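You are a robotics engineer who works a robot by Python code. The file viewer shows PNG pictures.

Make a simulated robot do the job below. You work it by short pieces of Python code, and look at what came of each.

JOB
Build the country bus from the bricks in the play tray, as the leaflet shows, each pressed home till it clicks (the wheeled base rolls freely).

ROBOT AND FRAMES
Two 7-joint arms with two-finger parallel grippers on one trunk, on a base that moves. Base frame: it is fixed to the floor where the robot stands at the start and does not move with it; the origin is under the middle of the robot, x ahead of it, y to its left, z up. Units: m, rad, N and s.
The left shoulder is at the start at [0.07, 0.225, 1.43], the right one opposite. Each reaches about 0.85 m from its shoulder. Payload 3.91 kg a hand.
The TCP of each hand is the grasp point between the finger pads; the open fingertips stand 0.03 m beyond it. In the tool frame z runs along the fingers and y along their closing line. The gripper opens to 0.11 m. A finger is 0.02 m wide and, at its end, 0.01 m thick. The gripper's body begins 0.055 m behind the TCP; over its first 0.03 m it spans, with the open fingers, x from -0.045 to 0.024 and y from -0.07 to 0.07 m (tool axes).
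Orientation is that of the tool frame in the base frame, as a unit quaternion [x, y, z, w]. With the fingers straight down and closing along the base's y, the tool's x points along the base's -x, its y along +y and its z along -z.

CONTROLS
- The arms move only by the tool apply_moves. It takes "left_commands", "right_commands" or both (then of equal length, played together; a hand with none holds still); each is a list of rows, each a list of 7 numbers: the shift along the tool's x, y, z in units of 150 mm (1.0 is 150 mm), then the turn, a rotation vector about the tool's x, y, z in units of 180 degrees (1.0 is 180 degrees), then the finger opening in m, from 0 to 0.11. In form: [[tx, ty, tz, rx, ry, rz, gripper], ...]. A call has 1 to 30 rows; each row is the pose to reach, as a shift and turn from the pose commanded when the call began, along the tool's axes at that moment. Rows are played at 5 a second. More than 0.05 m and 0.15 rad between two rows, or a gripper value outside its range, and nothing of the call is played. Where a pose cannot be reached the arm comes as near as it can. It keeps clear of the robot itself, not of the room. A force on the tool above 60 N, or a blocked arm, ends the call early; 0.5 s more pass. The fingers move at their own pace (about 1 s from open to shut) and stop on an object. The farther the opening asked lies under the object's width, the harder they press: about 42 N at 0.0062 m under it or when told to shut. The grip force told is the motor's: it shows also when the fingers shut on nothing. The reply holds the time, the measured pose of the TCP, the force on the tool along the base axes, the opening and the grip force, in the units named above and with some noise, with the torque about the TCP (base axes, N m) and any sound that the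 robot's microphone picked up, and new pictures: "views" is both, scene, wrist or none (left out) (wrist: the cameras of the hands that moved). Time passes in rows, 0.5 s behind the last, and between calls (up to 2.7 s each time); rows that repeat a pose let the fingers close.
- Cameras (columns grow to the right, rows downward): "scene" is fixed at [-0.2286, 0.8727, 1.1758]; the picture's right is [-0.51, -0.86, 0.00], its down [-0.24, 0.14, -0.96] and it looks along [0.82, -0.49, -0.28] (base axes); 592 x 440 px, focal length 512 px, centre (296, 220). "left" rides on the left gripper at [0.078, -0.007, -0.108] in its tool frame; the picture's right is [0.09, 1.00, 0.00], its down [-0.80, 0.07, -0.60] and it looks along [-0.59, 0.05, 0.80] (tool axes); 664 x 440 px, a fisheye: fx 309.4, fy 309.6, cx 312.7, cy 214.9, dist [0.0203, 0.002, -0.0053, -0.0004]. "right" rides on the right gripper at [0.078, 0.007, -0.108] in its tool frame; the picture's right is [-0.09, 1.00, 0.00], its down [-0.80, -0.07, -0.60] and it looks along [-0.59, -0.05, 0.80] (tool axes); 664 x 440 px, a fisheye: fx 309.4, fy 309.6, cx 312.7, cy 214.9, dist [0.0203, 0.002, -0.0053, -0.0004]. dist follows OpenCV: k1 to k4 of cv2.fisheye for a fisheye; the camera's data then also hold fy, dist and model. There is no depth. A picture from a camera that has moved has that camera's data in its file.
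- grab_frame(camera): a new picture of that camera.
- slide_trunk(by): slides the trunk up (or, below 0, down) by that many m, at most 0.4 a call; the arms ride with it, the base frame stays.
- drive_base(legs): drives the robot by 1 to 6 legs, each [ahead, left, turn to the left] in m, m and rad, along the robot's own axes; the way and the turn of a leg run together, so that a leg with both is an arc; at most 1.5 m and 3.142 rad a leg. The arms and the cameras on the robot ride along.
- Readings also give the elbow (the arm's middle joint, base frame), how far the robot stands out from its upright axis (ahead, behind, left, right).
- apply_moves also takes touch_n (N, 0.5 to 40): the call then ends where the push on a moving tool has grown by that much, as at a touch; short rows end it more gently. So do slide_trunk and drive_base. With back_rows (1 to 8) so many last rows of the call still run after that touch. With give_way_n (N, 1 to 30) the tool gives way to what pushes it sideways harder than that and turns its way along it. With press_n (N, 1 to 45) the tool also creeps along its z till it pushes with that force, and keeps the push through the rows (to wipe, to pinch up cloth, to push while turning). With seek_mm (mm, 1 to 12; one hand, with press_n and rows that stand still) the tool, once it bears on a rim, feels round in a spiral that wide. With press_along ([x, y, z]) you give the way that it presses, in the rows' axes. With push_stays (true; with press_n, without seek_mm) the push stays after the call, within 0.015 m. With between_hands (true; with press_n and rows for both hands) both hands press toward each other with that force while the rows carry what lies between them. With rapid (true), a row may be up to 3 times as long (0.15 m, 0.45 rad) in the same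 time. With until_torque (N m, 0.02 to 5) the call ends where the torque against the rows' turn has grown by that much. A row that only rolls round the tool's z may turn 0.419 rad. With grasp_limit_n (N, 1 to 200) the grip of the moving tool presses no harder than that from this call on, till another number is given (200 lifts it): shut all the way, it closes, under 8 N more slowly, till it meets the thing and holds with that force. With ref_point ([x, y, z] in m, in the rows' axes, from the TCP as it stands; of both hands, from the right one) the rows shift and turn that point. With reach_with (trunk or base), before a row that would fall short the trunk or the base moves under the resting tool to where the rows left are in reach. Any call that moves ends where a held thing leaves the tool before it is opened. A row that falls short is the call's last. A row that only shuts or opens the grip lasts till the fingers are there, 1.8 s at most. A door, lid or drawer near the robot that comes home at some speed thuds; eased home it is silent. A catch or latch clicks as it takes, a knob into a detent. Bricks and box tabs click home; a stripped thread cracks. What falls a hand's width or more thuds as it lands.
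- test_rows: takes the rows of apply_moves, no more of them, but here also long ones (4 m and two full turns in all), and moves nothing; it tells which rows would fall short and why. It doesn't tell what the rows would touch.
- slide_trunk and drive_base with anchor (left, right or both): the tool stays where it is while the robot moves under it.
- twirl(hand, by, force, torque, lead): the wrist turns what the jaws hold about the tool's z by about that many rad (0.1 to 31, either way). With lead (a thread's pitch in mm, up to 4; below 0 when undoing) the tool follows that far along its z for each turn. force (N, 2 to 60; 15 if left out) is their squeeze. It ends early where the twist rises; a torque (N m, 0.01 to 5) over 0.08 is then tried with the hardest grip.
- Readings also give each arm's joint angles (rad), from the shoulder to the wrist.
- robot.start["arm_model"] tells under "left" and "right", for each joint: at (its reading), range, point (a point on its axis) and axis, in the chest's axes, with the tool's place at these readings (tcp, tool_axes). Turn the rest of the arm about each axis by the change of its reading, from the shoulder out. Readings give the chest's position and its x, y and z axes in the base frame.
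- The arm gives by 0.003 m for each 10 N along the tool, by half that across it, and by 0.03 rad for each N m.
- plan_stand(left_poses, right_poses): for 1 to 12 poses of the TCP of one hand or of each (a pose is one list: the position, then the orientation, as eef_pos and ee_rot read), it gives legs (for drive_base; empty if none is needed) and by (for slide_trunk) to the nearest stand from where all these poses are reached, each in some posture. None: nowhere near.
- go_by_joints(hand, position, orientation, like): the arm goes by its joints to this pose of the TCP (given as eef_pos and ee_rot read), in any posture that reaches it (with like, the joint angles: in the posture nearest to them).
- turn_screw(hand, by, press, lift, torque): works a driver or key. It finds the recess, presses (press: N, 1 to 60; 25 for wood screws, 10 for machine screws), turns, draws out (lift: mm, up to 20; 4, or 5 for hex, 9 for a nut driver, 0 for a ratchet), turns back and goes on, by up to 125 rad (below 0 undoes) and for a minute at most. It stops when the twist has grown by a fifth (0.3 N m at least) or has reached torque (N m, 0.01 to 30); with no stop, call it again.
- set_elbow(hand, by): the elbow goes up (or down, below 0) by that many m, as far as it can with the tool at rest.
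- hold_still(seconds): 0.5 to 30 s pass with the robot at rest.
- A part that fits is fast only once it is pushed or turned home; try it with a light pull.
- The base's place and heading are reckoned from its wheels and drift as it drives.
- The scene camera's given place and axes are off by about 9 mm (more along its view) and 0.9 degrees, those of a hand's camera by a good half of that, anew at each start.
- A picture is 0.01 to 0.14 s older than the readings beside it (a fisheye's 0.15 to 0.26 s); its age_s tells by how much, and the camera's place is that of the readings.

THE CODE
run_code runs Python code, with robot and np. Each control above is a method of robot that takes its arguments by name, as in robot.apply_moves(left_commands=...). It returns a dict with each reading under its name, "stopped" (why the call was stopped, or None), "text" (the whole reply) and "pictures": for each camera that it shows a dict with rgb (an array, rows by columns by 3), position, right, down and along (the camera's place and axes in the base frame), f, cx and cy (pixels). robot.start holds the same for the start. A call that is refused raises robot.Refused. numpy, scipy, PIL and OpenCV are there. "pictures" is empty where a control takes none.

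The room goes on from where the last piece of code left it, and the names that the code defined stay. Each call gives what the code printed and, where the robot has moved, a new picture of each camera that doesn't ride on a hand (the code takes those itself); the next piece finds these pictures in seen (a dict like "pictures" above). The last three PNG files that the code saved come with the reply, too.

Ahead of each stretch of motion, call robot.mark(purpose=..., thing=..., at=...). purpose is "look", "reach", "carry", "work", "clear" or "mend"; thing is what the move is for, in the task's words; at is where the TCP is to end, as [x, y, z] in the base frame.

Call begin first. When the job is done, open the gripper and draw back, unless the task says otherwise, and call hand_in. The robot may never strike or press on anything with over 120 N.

Request:
begin()

```text
The code runs in /workdir/runs/start0.
time: 0.0
left_eef_pos: [0.413, 0.4504, 1.0682]
left_ee_rot: [0.0, 1.0, -0.001, -0.001]
left_ft_force: [-0.5, 0.2, 0.1]
left_torque: [0.02, 0.04, 0.02]
left_finger_gap: 0.1099
left_gripper_force: 0.0
left_joint angles: [-0.785, 2.133, 0.096, 1.77, -0.75, 0.243, 2.135]
left_elbow: [0.1987, 0.4799, 1.5305]
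right_eef_pos: [0.4436, 0.0098, 1.0822]
right_ee_rot: [0.0, 1.0, -0.001, 0.0]
right_ft_force: [-0.4, 0.2, 0.4]
right_torque: [0.0, -0.03, 0.06]
right_finger_gap: 0.11
right_gripper_force: 0.1
right_joint angles: [0.227, -0.145, -0.541, 1.717, -0.012, -1.983, 0.569]
right_elbow: [0.1509, -0.171, 1.1442]
trunk travel left (down, up): [-0.925, 0.015]
robot x, y, heading: [0.0012, -0.0005, -0.001]
stands out: [0.495, 0.265, 0.555, 0.284]
chest position: [0.0055, 0.0031, 1.4302]
chest axes: [[1.0, 0.0, -0.0034], [0.0, 1.0, -0.0022], [0.0034, 0.0022, 1.0]]
at 0 s; pictures: scene
```

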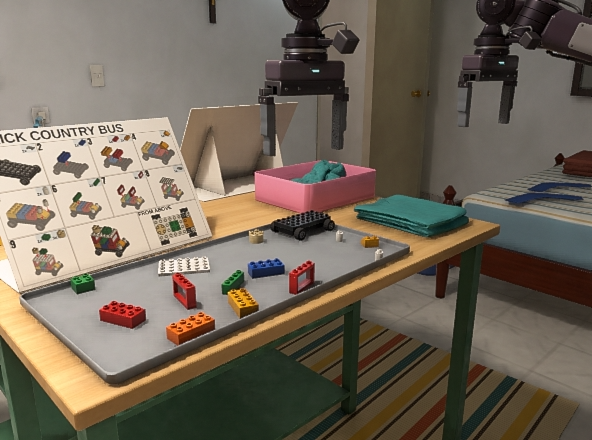

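```python
from PIL import Image
import cv2, os
print(os.getcwd())
print({k:(v if k not in('pictures','text','arm_model') else '...') for k,v in robot.start.items()})
print(robot.start['arm_model'])
def save(p,name,scale=2):
    im=Image.fromarray(p['rgb']); 
    im=im.resize((im.width*scale,im.height*scale),Image.LANCZOS); im.save(name)
P={}
for c in ['scene','left','right']:
    r=robot.grab_frame(camera=c)
    p=r['pictures'][c]; P[c]=p
    print({k:v for k,v in p.items() if k!='rgb'})
    save(p,c+'.png',2 if c!='scene' else 3)
```

```text
/workdir/runs/start0
{'stopped': None, 'text': '...', 'time': 0.0, 'left_eef_pos': [0.413, 0.4504, 1.0682], 'left_ee_rot': [0.0, 1.0, -0.001, -0.001], 'left_ft_force': [-0.5, 0.2, 0.1], 'left_torque': [0.02, 0.04, 0.02], 'left_finger_gap': 0.1099, 'left_gripper_force': 0.0, 'left_joint angles': [-0.785, 2.133, 0.096, 1.77, -0.75, 0.243, 2.135], 'left_elbow': [0.1987, 0.4799, 1.5305], 'right_eef_pos': [0.4436, 0.0098, 1.0822], 'right_ee_rot': [0.0, 1.0, -0.001, 0.0], 'right_ft_force': [-0.4, 0.2, 0.4], 'right_torque': [0.0, -0.03, 0.06], 'right_finger_gap': 0.11, 'right_gripper_force': 0.1, 'right_joint angles': [0.227, -0.145, -0.541, 1.717, -0.012, -1.983, 0.569], 'right_elbow': [0.1509, -0.171, 1.1442], 'trunk travel left (down, up)': [-0.925, 0.015], 'robot x, y, heading': [0.0012, -0.0005, -0.001], 'stands out': [0.495, 0.265, 0.555, 0.284], 'chest position': [0.0055, 0.0031, 1.4302], 'chest axes': [[1.0, 0.0, -0.0034], [0.0, 1.0, -0.0022], [0.0034, 0.0022, 1.0]], 'pictures': '...', 'arm_model': '...'}
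{'left': {'at': [-0.7847, 2.13227, 0.09512, 1.76924, -0.75119, 0.24208, 2.13524], 'range': [[-1.15192, 2.96706], [-0.40143, 2.56563], [-2.56563, 2.56563], [0.03491, 2.51327], [-1.46608, 1.46608], [-2.00713, 2.00713], [-3.00197, 3.00197]], 'point': [[0.0651, 0.1519, 0.0008], [0.0651, 0.2219, 0.0009], [0.0989, 0.298, 0.0351], [0.1929, 0.4746, 0.102], [0.3955, 0.4298, -0.0944], [0.4055, 0.4452, -0.1671], [0.4058, 0.4454, -0.2221]], 'axis': [[0.0, -1.0, -0.0022], [0.71, 0.0015, -0.7042], [-0.3749, -0.8457, -0.3798], [-0.526, 0.5314, -0.664], [-0.518, -0.8194, -0.2454], [-0.8448, 0.5351, -0.0032], [-0.0058, -0.0032, 1.0]], 'slides': [False, False, False, False, False, False, False], 'tcp': [0.4066, 0.4458, -0.3571], 'tool_axes': [[-1.0, 0.0001, -0.0058], [0.0001, 1.0, 0.0032], [0.0058, 0.0032, -1.0]]}, 'right': {'at': [0.22724, -0.14434, -0.54053, 1.71705, -0.01169, -1.98287, 0.56828], 'range': [[-1.15192, 2.96706], [-0.40143, 2.56563], [-2.56563, 2.56563], [0.03491, 2.51327], [-1.46608, 1.46608], [-2.00713, 2.00713], [-3.00197, 3.00197]], 'point': [[0.0651, -0.1581, 0.0001], [0.0651, -0.2281, -0.0001], [0.0855, -0.215, -0.0868], [0.1493, -0.1741, -0.2836], [0.3774, -0.0324, -0.186], [0.4351, 0.0045, -0.1555], [0.4355, 0.0046, -0.2105]], 'axis': [[0.0, -1.0, -0.0022], [-0.9735, 0.0005, -0.2285], [0.2262, 0.146, -0.9631], [0.5291, -0.8485, -0.0044], [0.3429, 0.2186, -0.9136], [0.5381, -0.8429, 0.0004], [0.0059, 0.0034, -1.0]], 'slides': [False, False, False, False, False, False, False], 'tcp': [0.4363, 0.0051, -0.3455], 'tool_axes': [[-1.0, 0.0001, -0.0059], [0.0001, 1.0, 0.0034], [0.0059, 0.0034, -1.0]]}}
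{'position': array([-0.2286,  0.8727,  1.1758]), 'right': array([-0.5098, -0.8603,  0.    ]), 'down': array([-0.2439,  0.1445, -0.959 ]), 'along': array([ 0.825 , -0.4889, -0.2835]), 'f': 512.0, 'cx': 296.0, 'cy': 220.0, 'age_s': 0.092}
{'position': array([0.3356, 0.4433, 1.1767]), 'right': array([-0.0888,  0.996 , -0.0011]), 'down': array([0.8009, 0.0721, 0.5945]), 'along': array([ 0.5922,  0.0518, -0.8041]), 'f': 309.4, 'cx': 312.7, 'cy': 214.9, 'fy': 309.6, 'dist': array([ 0.0203,  0.002 , -0.0053, -0.0004]), 'model': 'fisheye', 'age_s': 0.236}
{'position': array([0.3676, 0.0163, 1.1903]), 'right': array([0.0886, 0.9961, 0.0027]), 'down': array([ 0.8012, -0.073 ,  0.594 ]), 'along': array([ 0.5918, -0.0505, -0.8045]), 'f': 309.4, 'cx': 312.7, 'cy': 214.9, 'fy': 309.6, 'dist': array([ 0.0203,  0.002 , -0.0053, -0.0004]), 'model': 'fisheye', 'age_s': 0.186}
at 0 s; pictures: scene.png, left.png, right.png
```

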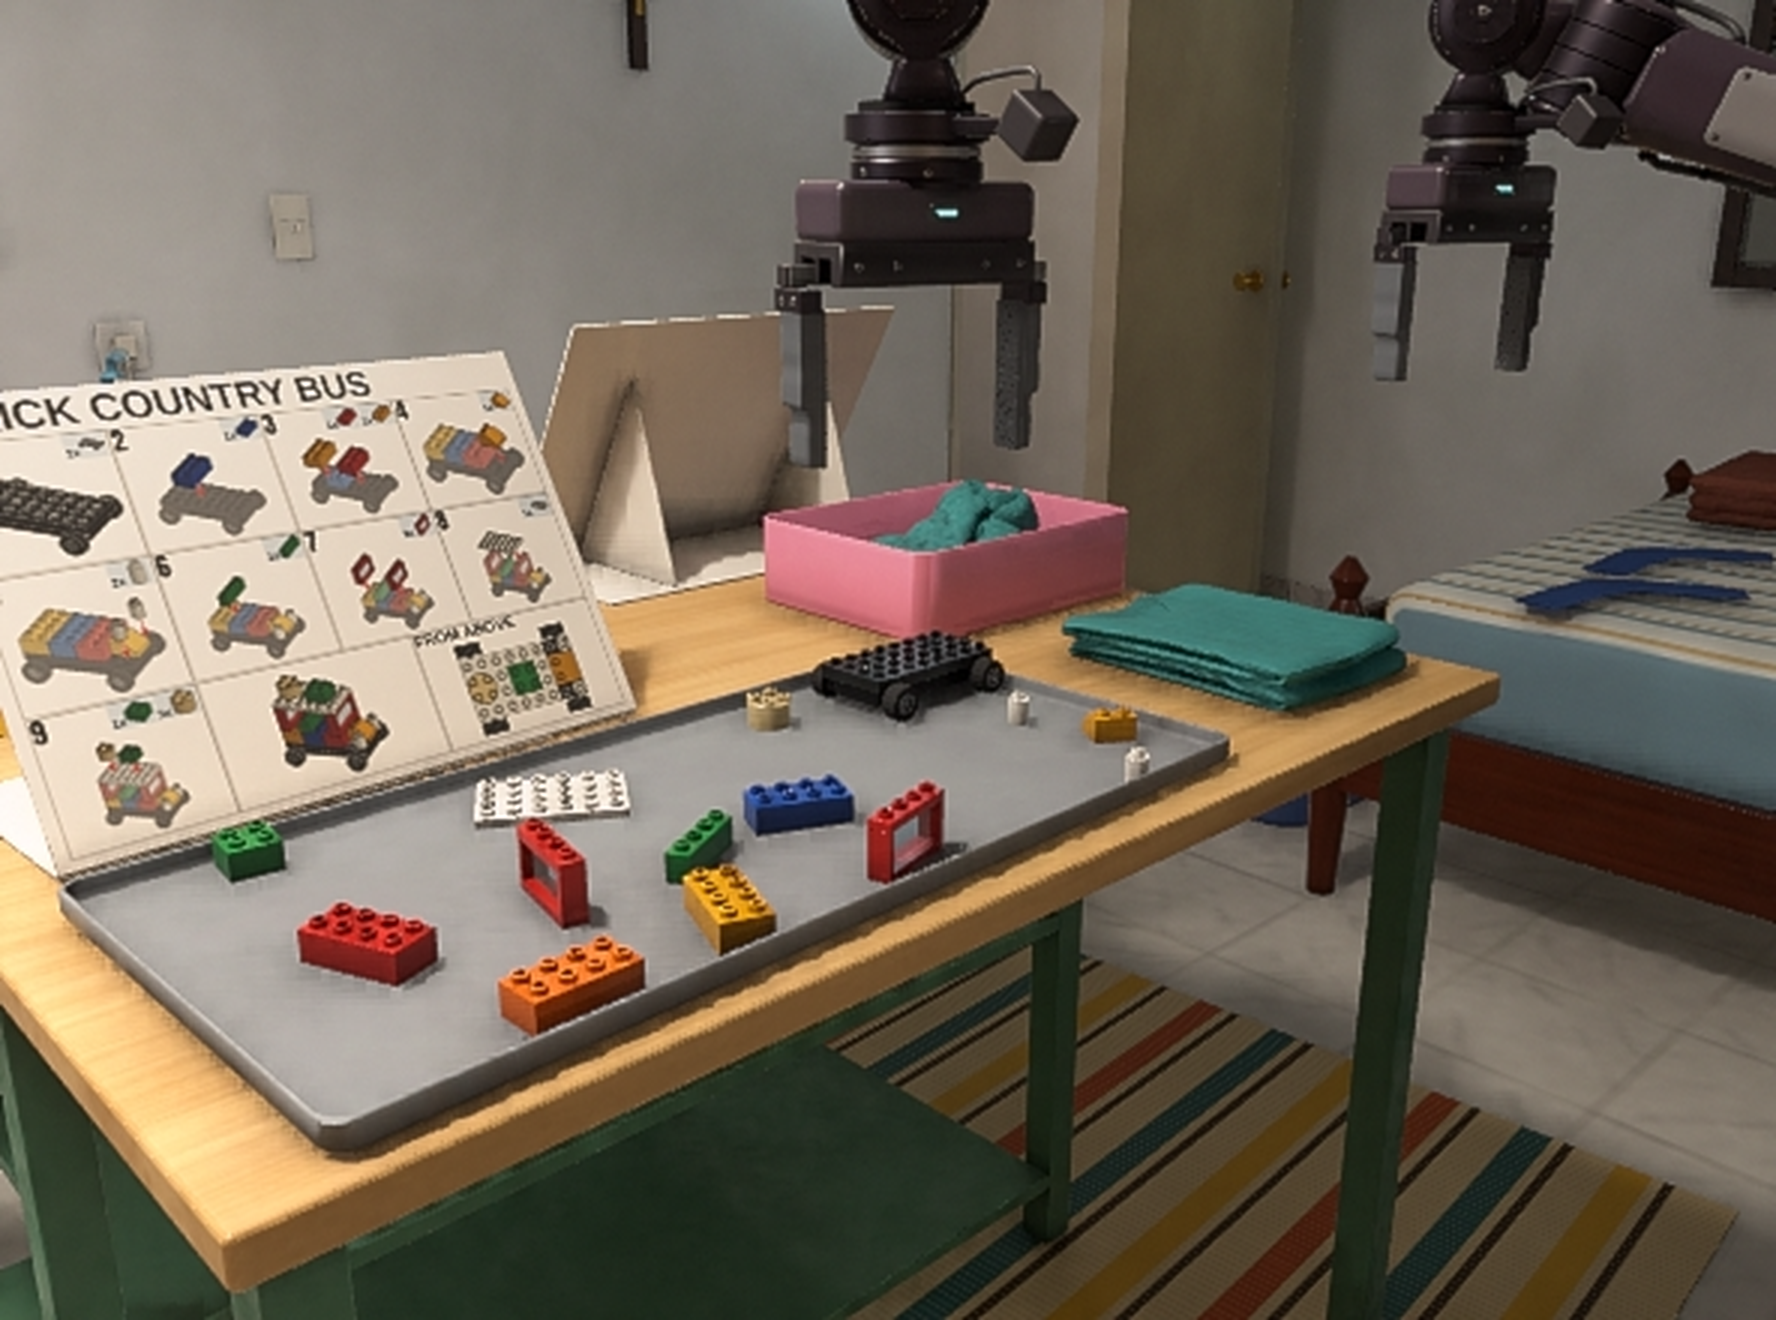

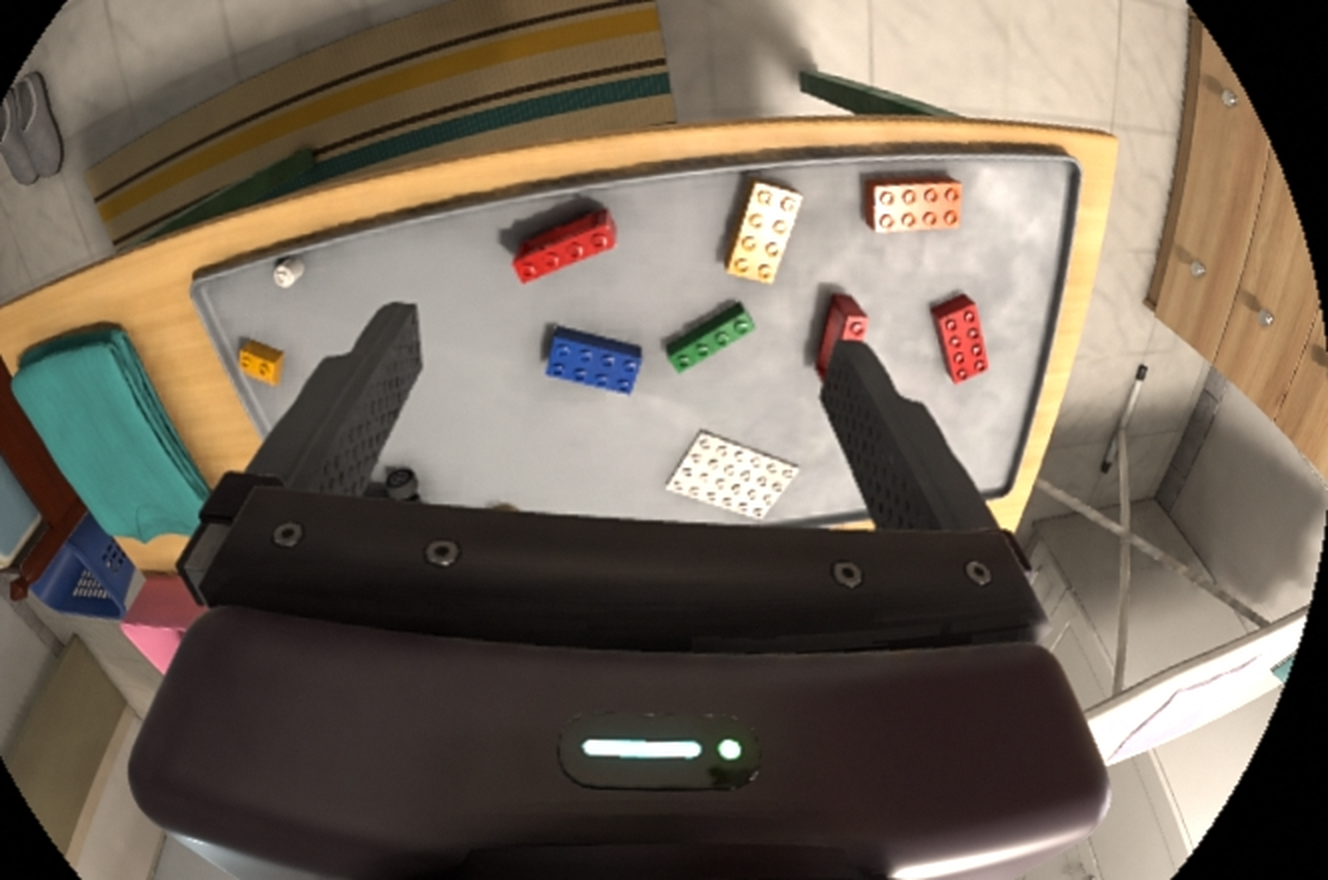

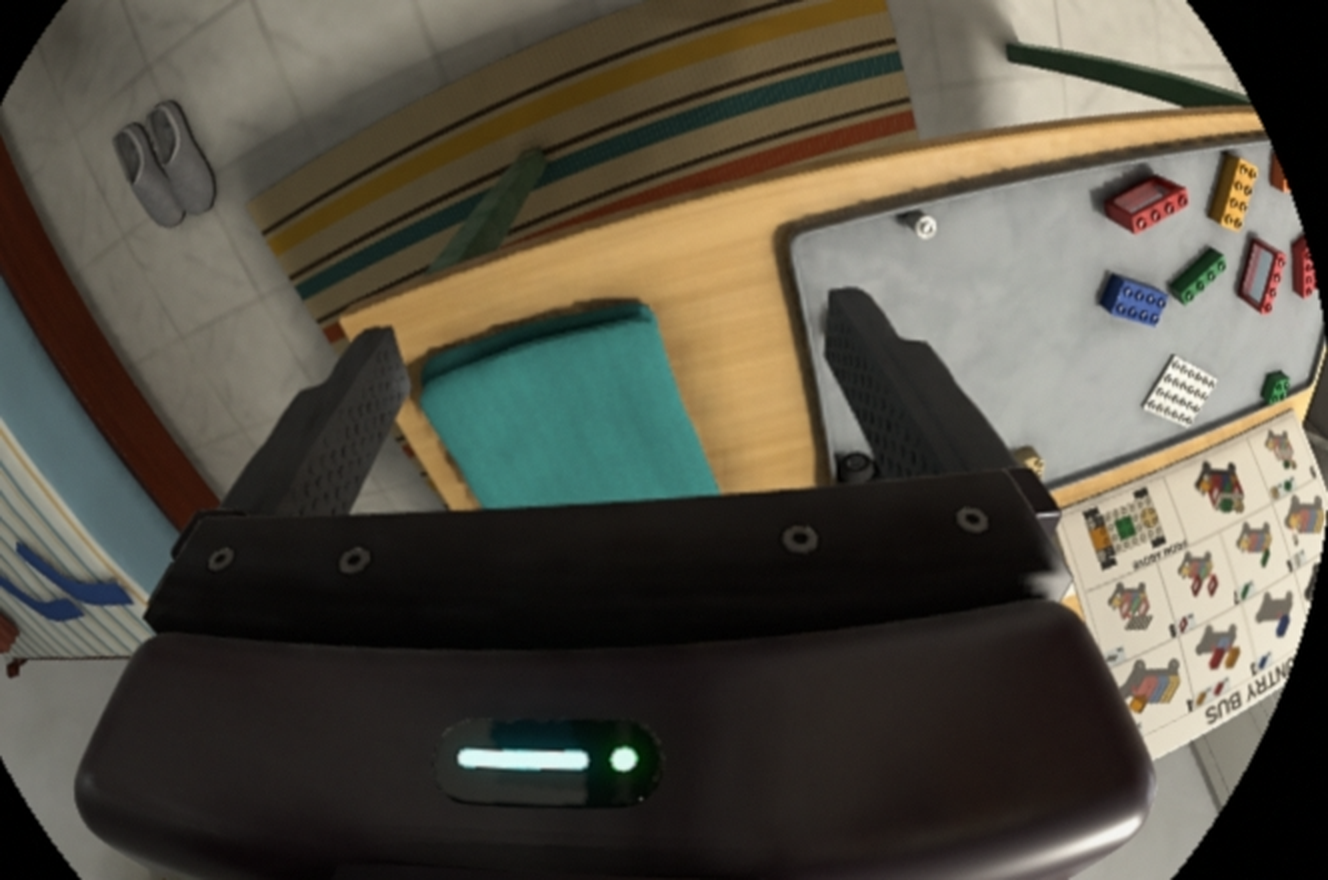

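```python
def avg(c,n=8):
    ims=[]; 
    for i in range(n):
        p=robot.grab_frame(camera=c)['pictures'][c]; ims.append(p['rgb'].astype(np.float32))
    q=dict(p); q['rgb']=np.clip(np.mean(ims,0)+.5,0,255).astype(np.uint8); q['f32']=np.mean(ims,0)
    return q
S0=avg('scene',12); L0=avg('left',6); R0=avg('right',6)
def crop(p,box,name,scale=6):
    im=Image.fromarray(p['rgb']).crop(box); im=im.resize((im.width*scale,im.height*scale),Image.BICUBIC); im.save(name)
crop(S0,(0,110,220,295),'a.png',8)
crop(S0,(60,200,420,360),'b.png',5)
im=Image.fromarray(R0['rgb']).crop((520,195,664,385)).rotate(180); im=im.resize((im.width*7,im.height*7),Image.BICUBIC); im.save('c.png')
print(robot.grab_frame(camera='scene')['time'])
```

```text
Traceback (most recent call last):
  File "code2", line 14, in <module>
    print(robot.grab_frame(camera='scene')['time'])
          ~~~~~~~~~~~~~~~~~~~~~~~~~~~~~~~~^^^^^^^^
KeyError: 'time'
at 0 s; pictures: a.png, b.png, c.png
```

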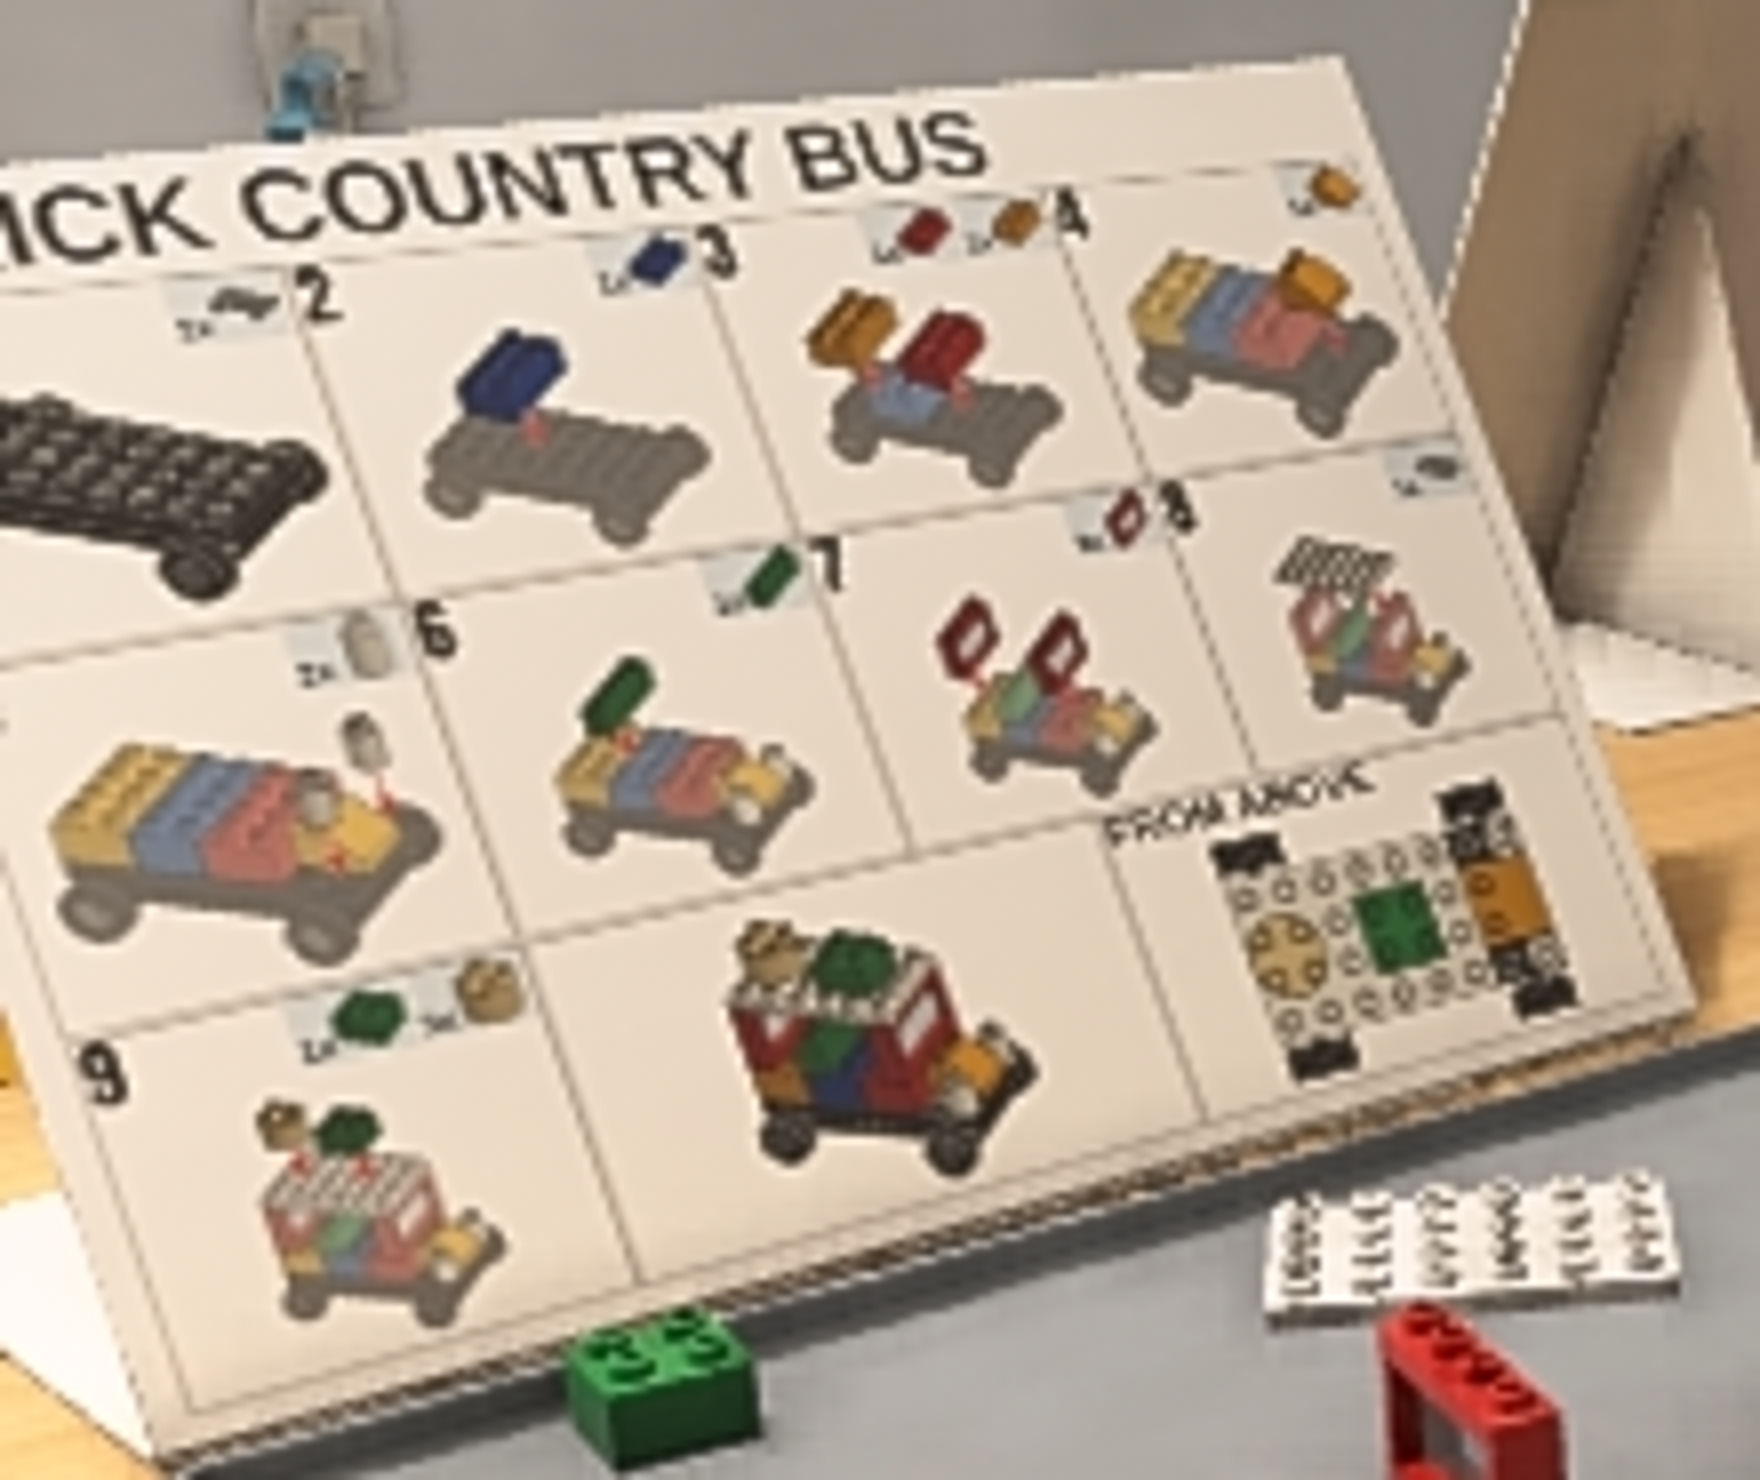

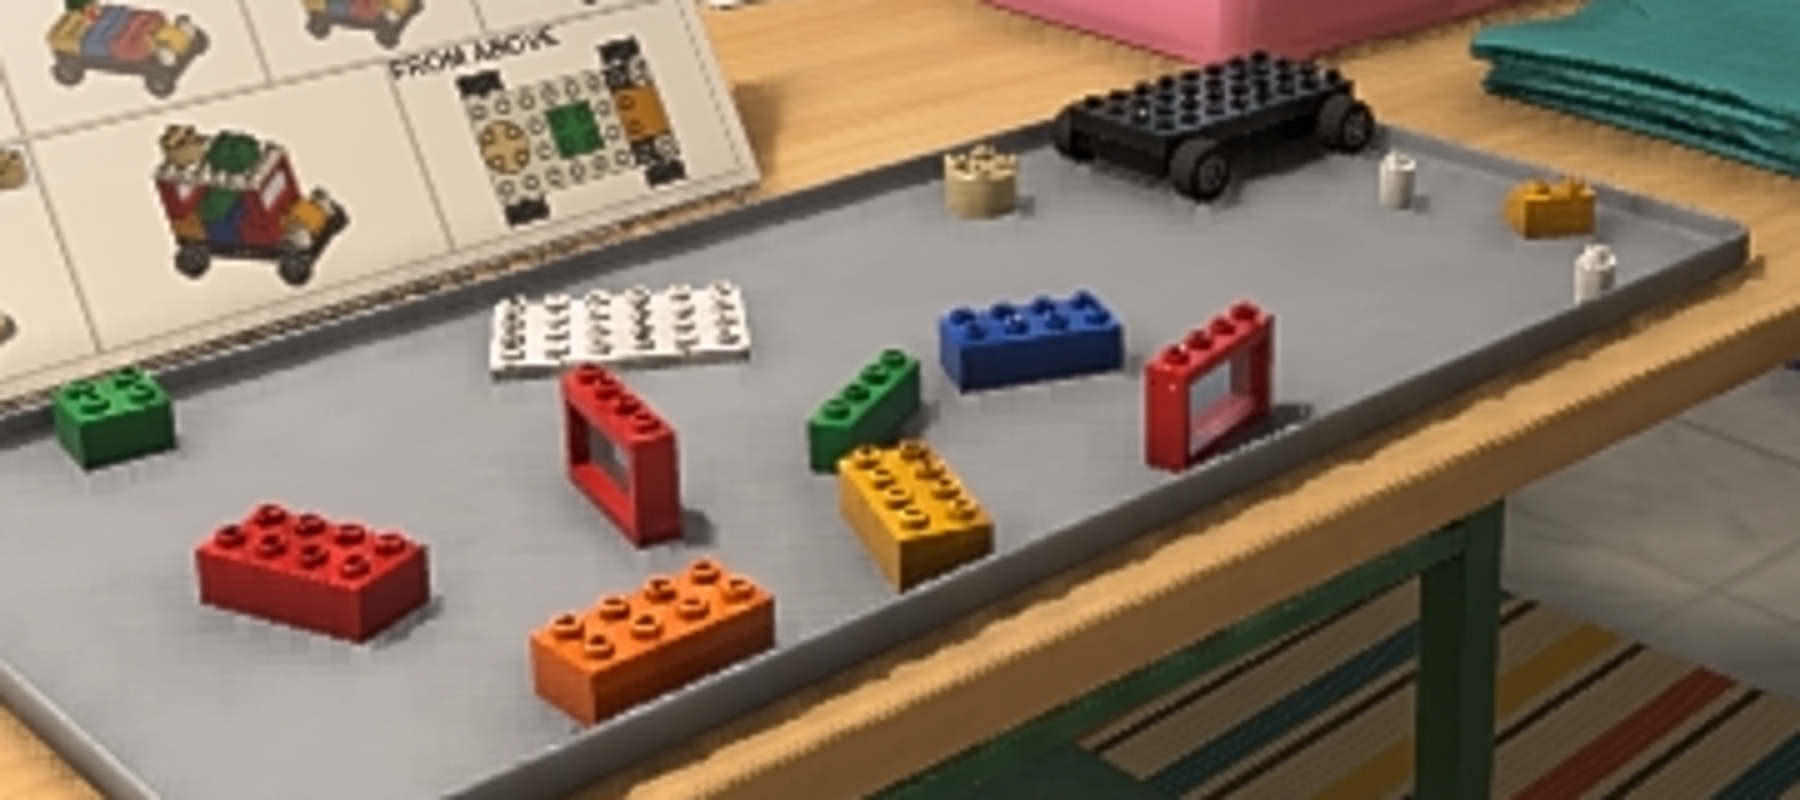

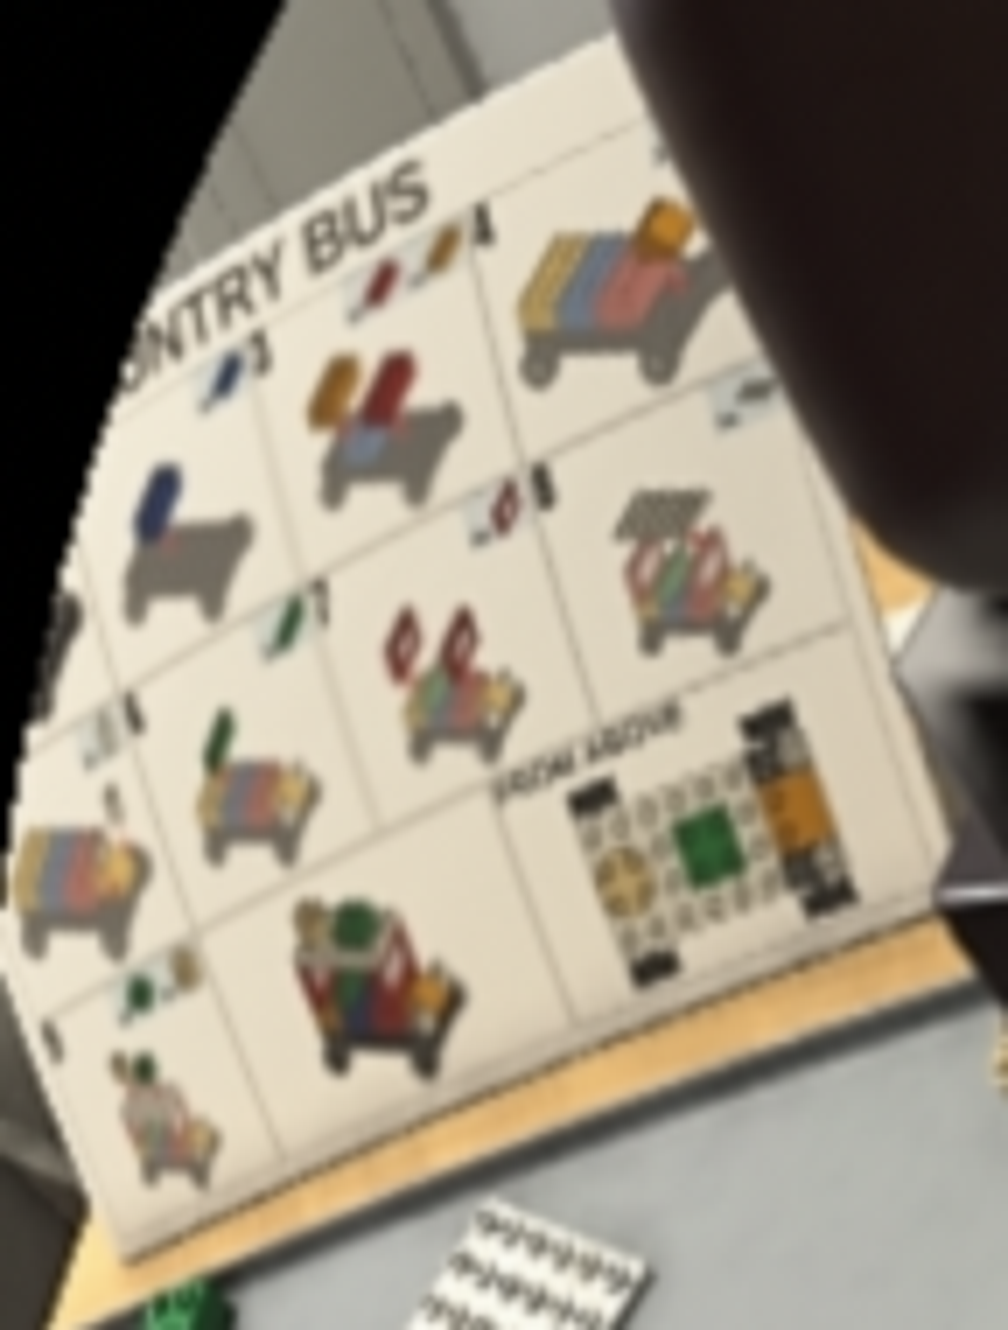

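```python
from scipy.spatial.transform import Rotation as Rot
from scipy.optimize import least_squares
def camR(p):
    M=np.array([p['right'],p['down'],p['along']],float).T
    U,_,Vt=np.linalg.svd(M); return U@Vt
def proj_cam(p,Xc):
    Xc=np.atleast_2d(Xc)
    if p.get('model')=='fisheye':
        r=np.hypot(Xc[:,0],Xc[:,1])+1e-12; th=np.arctan2(r,Xc[:,2]); k=p['dist']
        td=th*(1+k[0]*th**2+k[1]*th**4+k[2]*th**6+k[3]*th**8)
        return np.c_[p['cx']+p['f']*td*Xc[:,0]/r, p['cy']+p['fy']*td*Xc[:,1]/r]
    return np.c_[p['cx']+p['f']*Xc[:,0]/Xc[:,2], p['cy']+p['f']*Xc[:,1]/Xc[:,2]]
def proj(p,X):
    return proj_cam(p,(np.atleast_2d(X)-p['position'])@camR(p))
def ray_cam(p,uv):
    uv=np.atleast_2d(uv).astype(float)
    if p.get('model')=='fisheye':
        x=(uv[:,0]-p['cx'])/p['f']; y=(uv[:,1]-p['cy'])/p['fy']; td=np.hypot(x,y)+1e-12; th=td.copy(); k=p['dist']
        for i in range(10):
            th=th-(th*(1+k[0]*th**2+k[1]*th**4+k[2]*th**6+k[3]*th**8)-td)/(1+3*k[0]*th**2+5*k[1]*th**4+7*k[2]*th**6+9*k[3]*th**8)
        return np.c_[np.sin(th)*x/td,np.sin(th)*y/td,np.cos(th)]
    d=np.c_[(uv[:,0]-p['cx'])/p['f'],(uv[:,1]-p['cy'])/p['f'],np.ones(len(uv))]
    return d/np.linalg.norm(d,axis=1,keepdims=True)
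def ray(p,uv): return ray_cam(p,uv)@camR(p).T
def onz(p,uv,z):
    d=ray(p,uv); t=(z-p['position'][2])/d[:,2]; return p['position']+d*t[:,None]
def tri(obs):
    A=np.zeros((3,3)); b=np.zeros(3)
    for p,uv in obs:
        d=ray(p,uv)[0]; M=np.eye(3)-np.outer(d,d); A+=M; b+=M@p['position']
    X=np.linalg.solve(A,b)
    return X,[np.round(proj(p,X)[0]-uv,1) for p,uv in obs]
np.set_printoptions(precision=4,suppress=True)
# top centres
print('blue',tri([(S0,(266,263)),(L0,(297,181)),(R0,(569,151))]))
print('yellow',tri([(S0,(243,296)),(L0,(382,116)),(R0,(619,95))]))
print('green14',tri([(S0,(233,277)),(L0,(355,169)),(R0,(600,139))]))
print('plate',tri([(S0,(184,264)),(L0,(366,237)),(R0,(590,195))]))
print('white',tri([(S0,(379,250)),(L0,(143,138)),(R0,(463,113))]))
def ortho(p,z,x0,x1,y0,y1,res=0.0005):
    # picture: up=+x, left=+y
    xs=np.arange(x1,x0,-res); ys=np.arange(y1,y0,-res)
    YY,XX=np.meshgrid(ys,xs); X=np.c_[XX.ravel(),YY.ravel(),np.full(XX.size,z)]
    uv=proj(p,X).astype(np.float32)
    return cv2.remap(p['rgb'],uv[:,0].reshape(XX.shape),uv[:,1].reshape(XX.shape),cv2.INTER_CUBIC)
```

```text
blue (array([0.5621, 0.4479, 0.8106]), [array([10.,  8.]), array([4.8, 8. ]), array([4.9, 4.6])])
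yellow (array([0.4514, 0.5475, 0.8126]), [array([11.4,  8.3]), array([6.2, 5.5]), array([4.2, 6.2])])
green14 (array([0.5367, 0.5271, 0.8085]), [array([10.5,  8.5]), array([5.8, 8.1]), array([4. , 4.2])])
plate (array([0.6685, 0.5724, 0.7956]), [array([9.6, 8.7]), array([6.1, 7.4]), array([2.5, 3.5])])
white (array([0.5037, 0.2232, 0.8148]), [array([9.7, 6.9]), array([0.3, 7. ]), array([9.4, 6.9])])
at 0 s; pictures: none, as the robot has not moved
```

```python
st=robot.start
def pose(r,h):
    return np.array(r[h+'_eef_pos'],float),Rot.from_quat(r[h+'_ee_rot']).as_matrix()
from PIL import ImageDraw
def overlay(p,box,scale,name,pts=None,lines=None,gamma=1.0):
    rgb=p['rgb']
    if gamma!=1: rgb=(255*(rgb/255.)**gamma).astype(np.uint8)
    im=Image.fromarray(rgb).crop(box); im=im.resize((im.width*scale,im.height*scale),Image.BICUBIC)
    d=ImageDraw.Draw(im)
    f=lambda uv:((uv[0]+.5-box[0])*scale,(uv[1]+.5-box[1])*scale)
    if pts is not None:
        for uv in pts:
            x,y=f(uv); d.ellipse((x-2,y-2,x+2,y+2),outline=(0,255,255))
    if lines is not None:
        for l in lines: d.line([f(uv) for uv in l],fill=(255,0,255))
    if name: im.save(name)
    return im
def fingerpts(r,h):
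    t,R=pose(r,h); g=r[h+'_finger_gap']/2
    pts=[[sx*0.01,sy*(g+o),0.03] for sy in(-1,1) for sx in(-1,1) for o in(0,0.01)]
    return t+np.array(pts)@R.T
overlay(S0,(240,60,540,170),6,'a.png',np.r_[proj(S0,fingerpts(st,'left')),proj(S0,fingerpts(st,'right'))],gamma=.7)
overlay(L0,(100,120,520,300),4,'b.png',proj(L0,fingerpts(st,'left')),gamma=.6)
overlay(R0,(100,120,520,300),4,'c.png',proj(R0,fingerpts(st,'right')),gamma=.6)
```

```text
at 0 s; pictures: a.png, b.png, c.png
```

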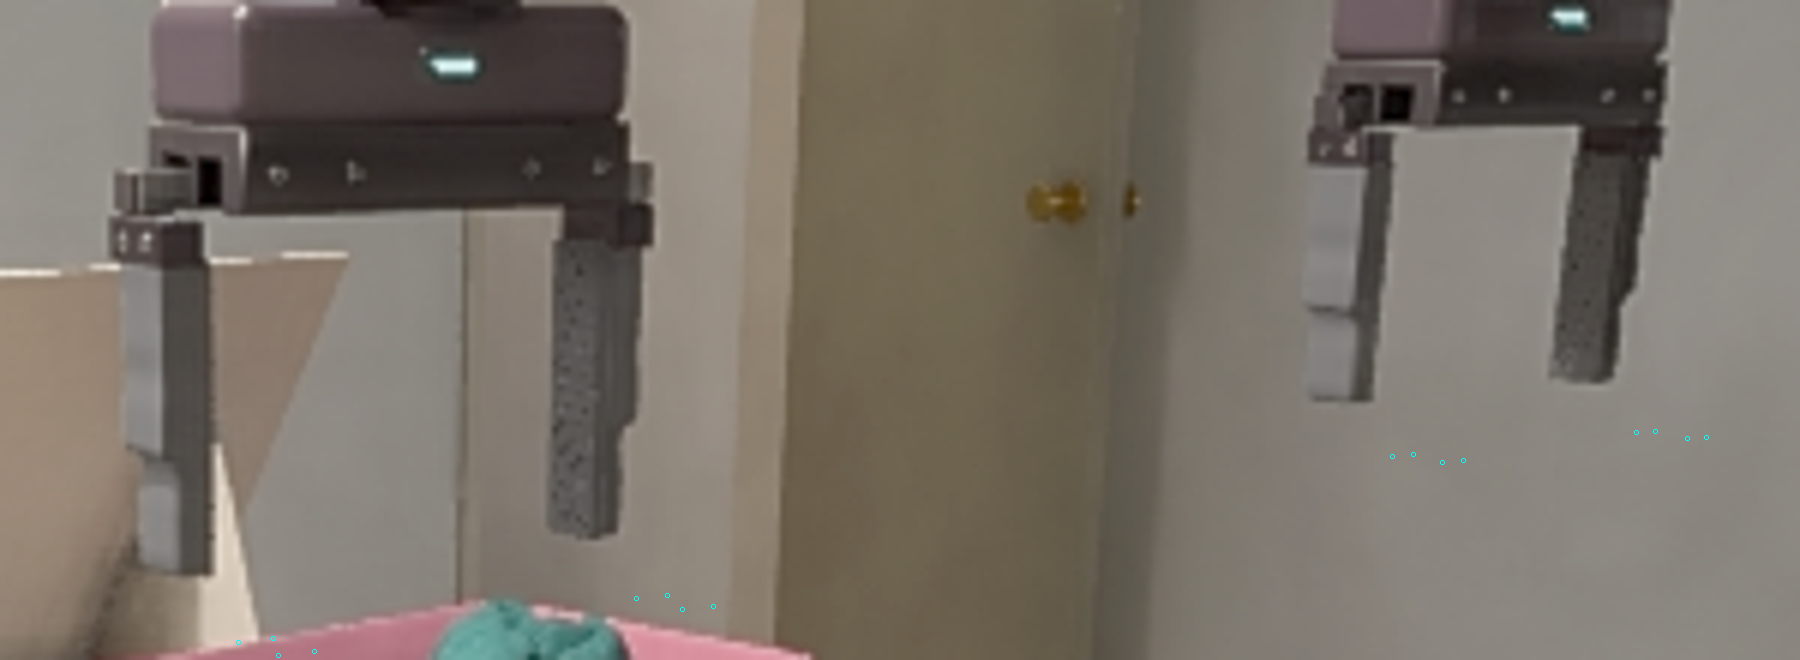

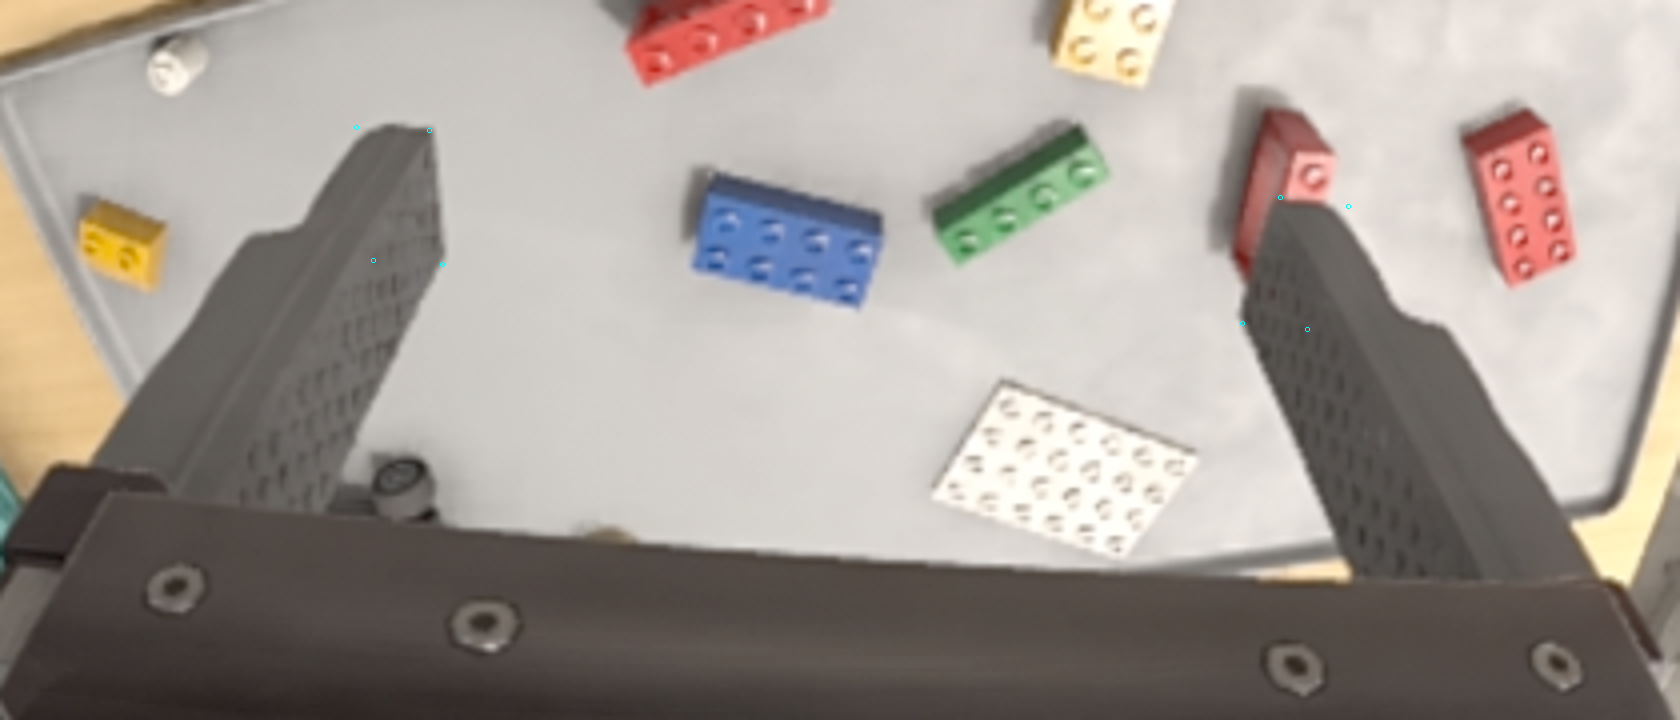

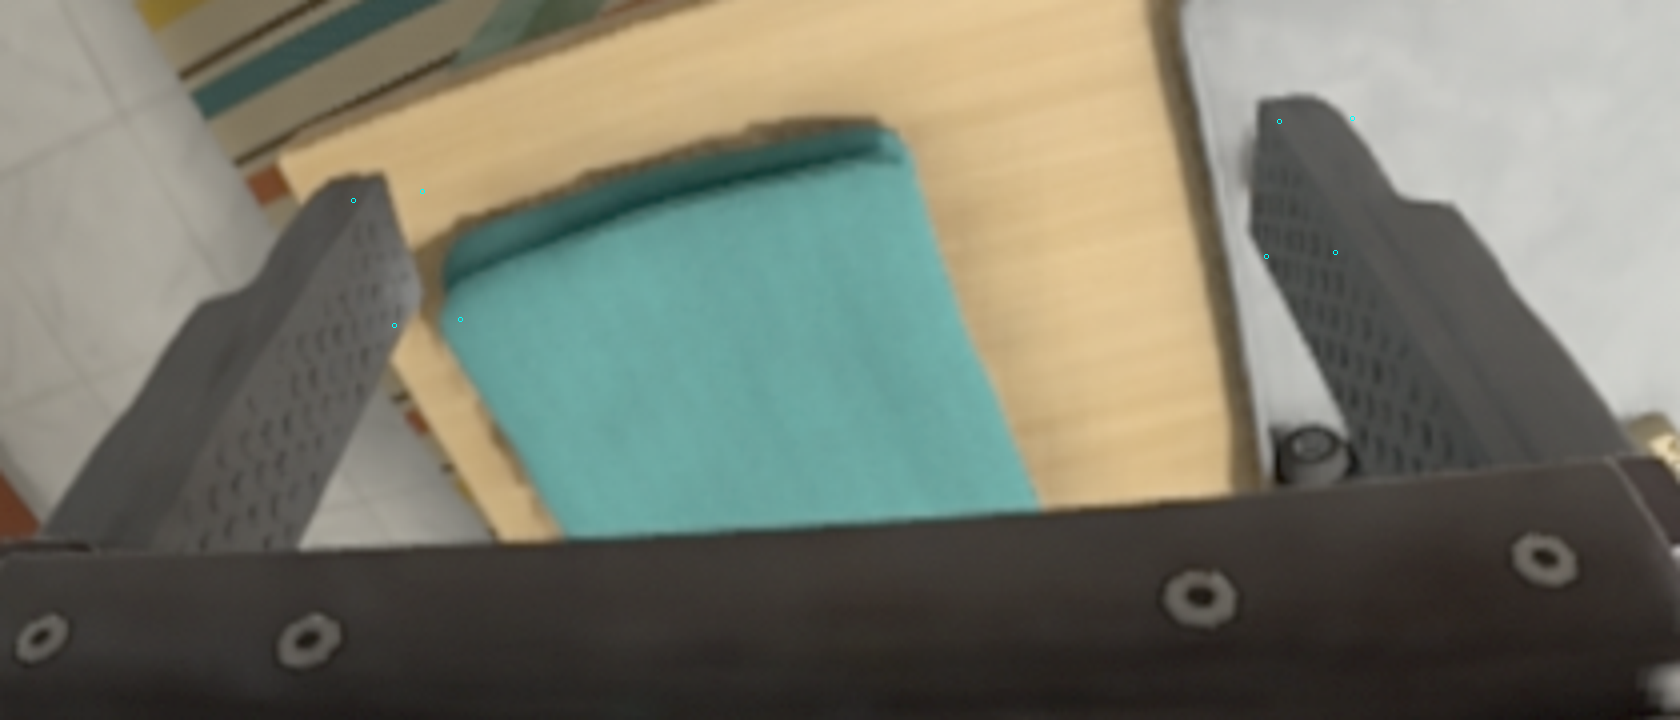

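```python
def zoom(p,box,scale,name=None,gamma=1.0,pts=None,lines=None,step=10):
    im=overlay(p,box,scale,None,pts,lines,gamma); d=ImageDraw.Draw(im)
    for u in range((box[0]//step+1)*step,box[2],step):
        x=(u+.5-box[0])*scale; d.line([(x,0),(x,6)],fill=(255,255,0)); d.text((x+2,6),str(u),fill=(255,255,0))
    for v in range((box[1]//step+1)*step,box[3],step):
        y=(v+.5-box[1])*scale; d.line([(0,y),(6,y)],fill=(255,255,0)); d.text((8,y-5),str(v),fill=(255,255,0))
    if name: im.save(name)
    return im
zoom(L0,(245,80,505,270),6,'a.png')
zoom(S0,(235,195,400,275),10,'b.png',gamma=.6)
zoom(R0,(535,65,664,220),8,'c.png')
```

```text
at 0 s; pictures: a.png, b.png, c.png
```

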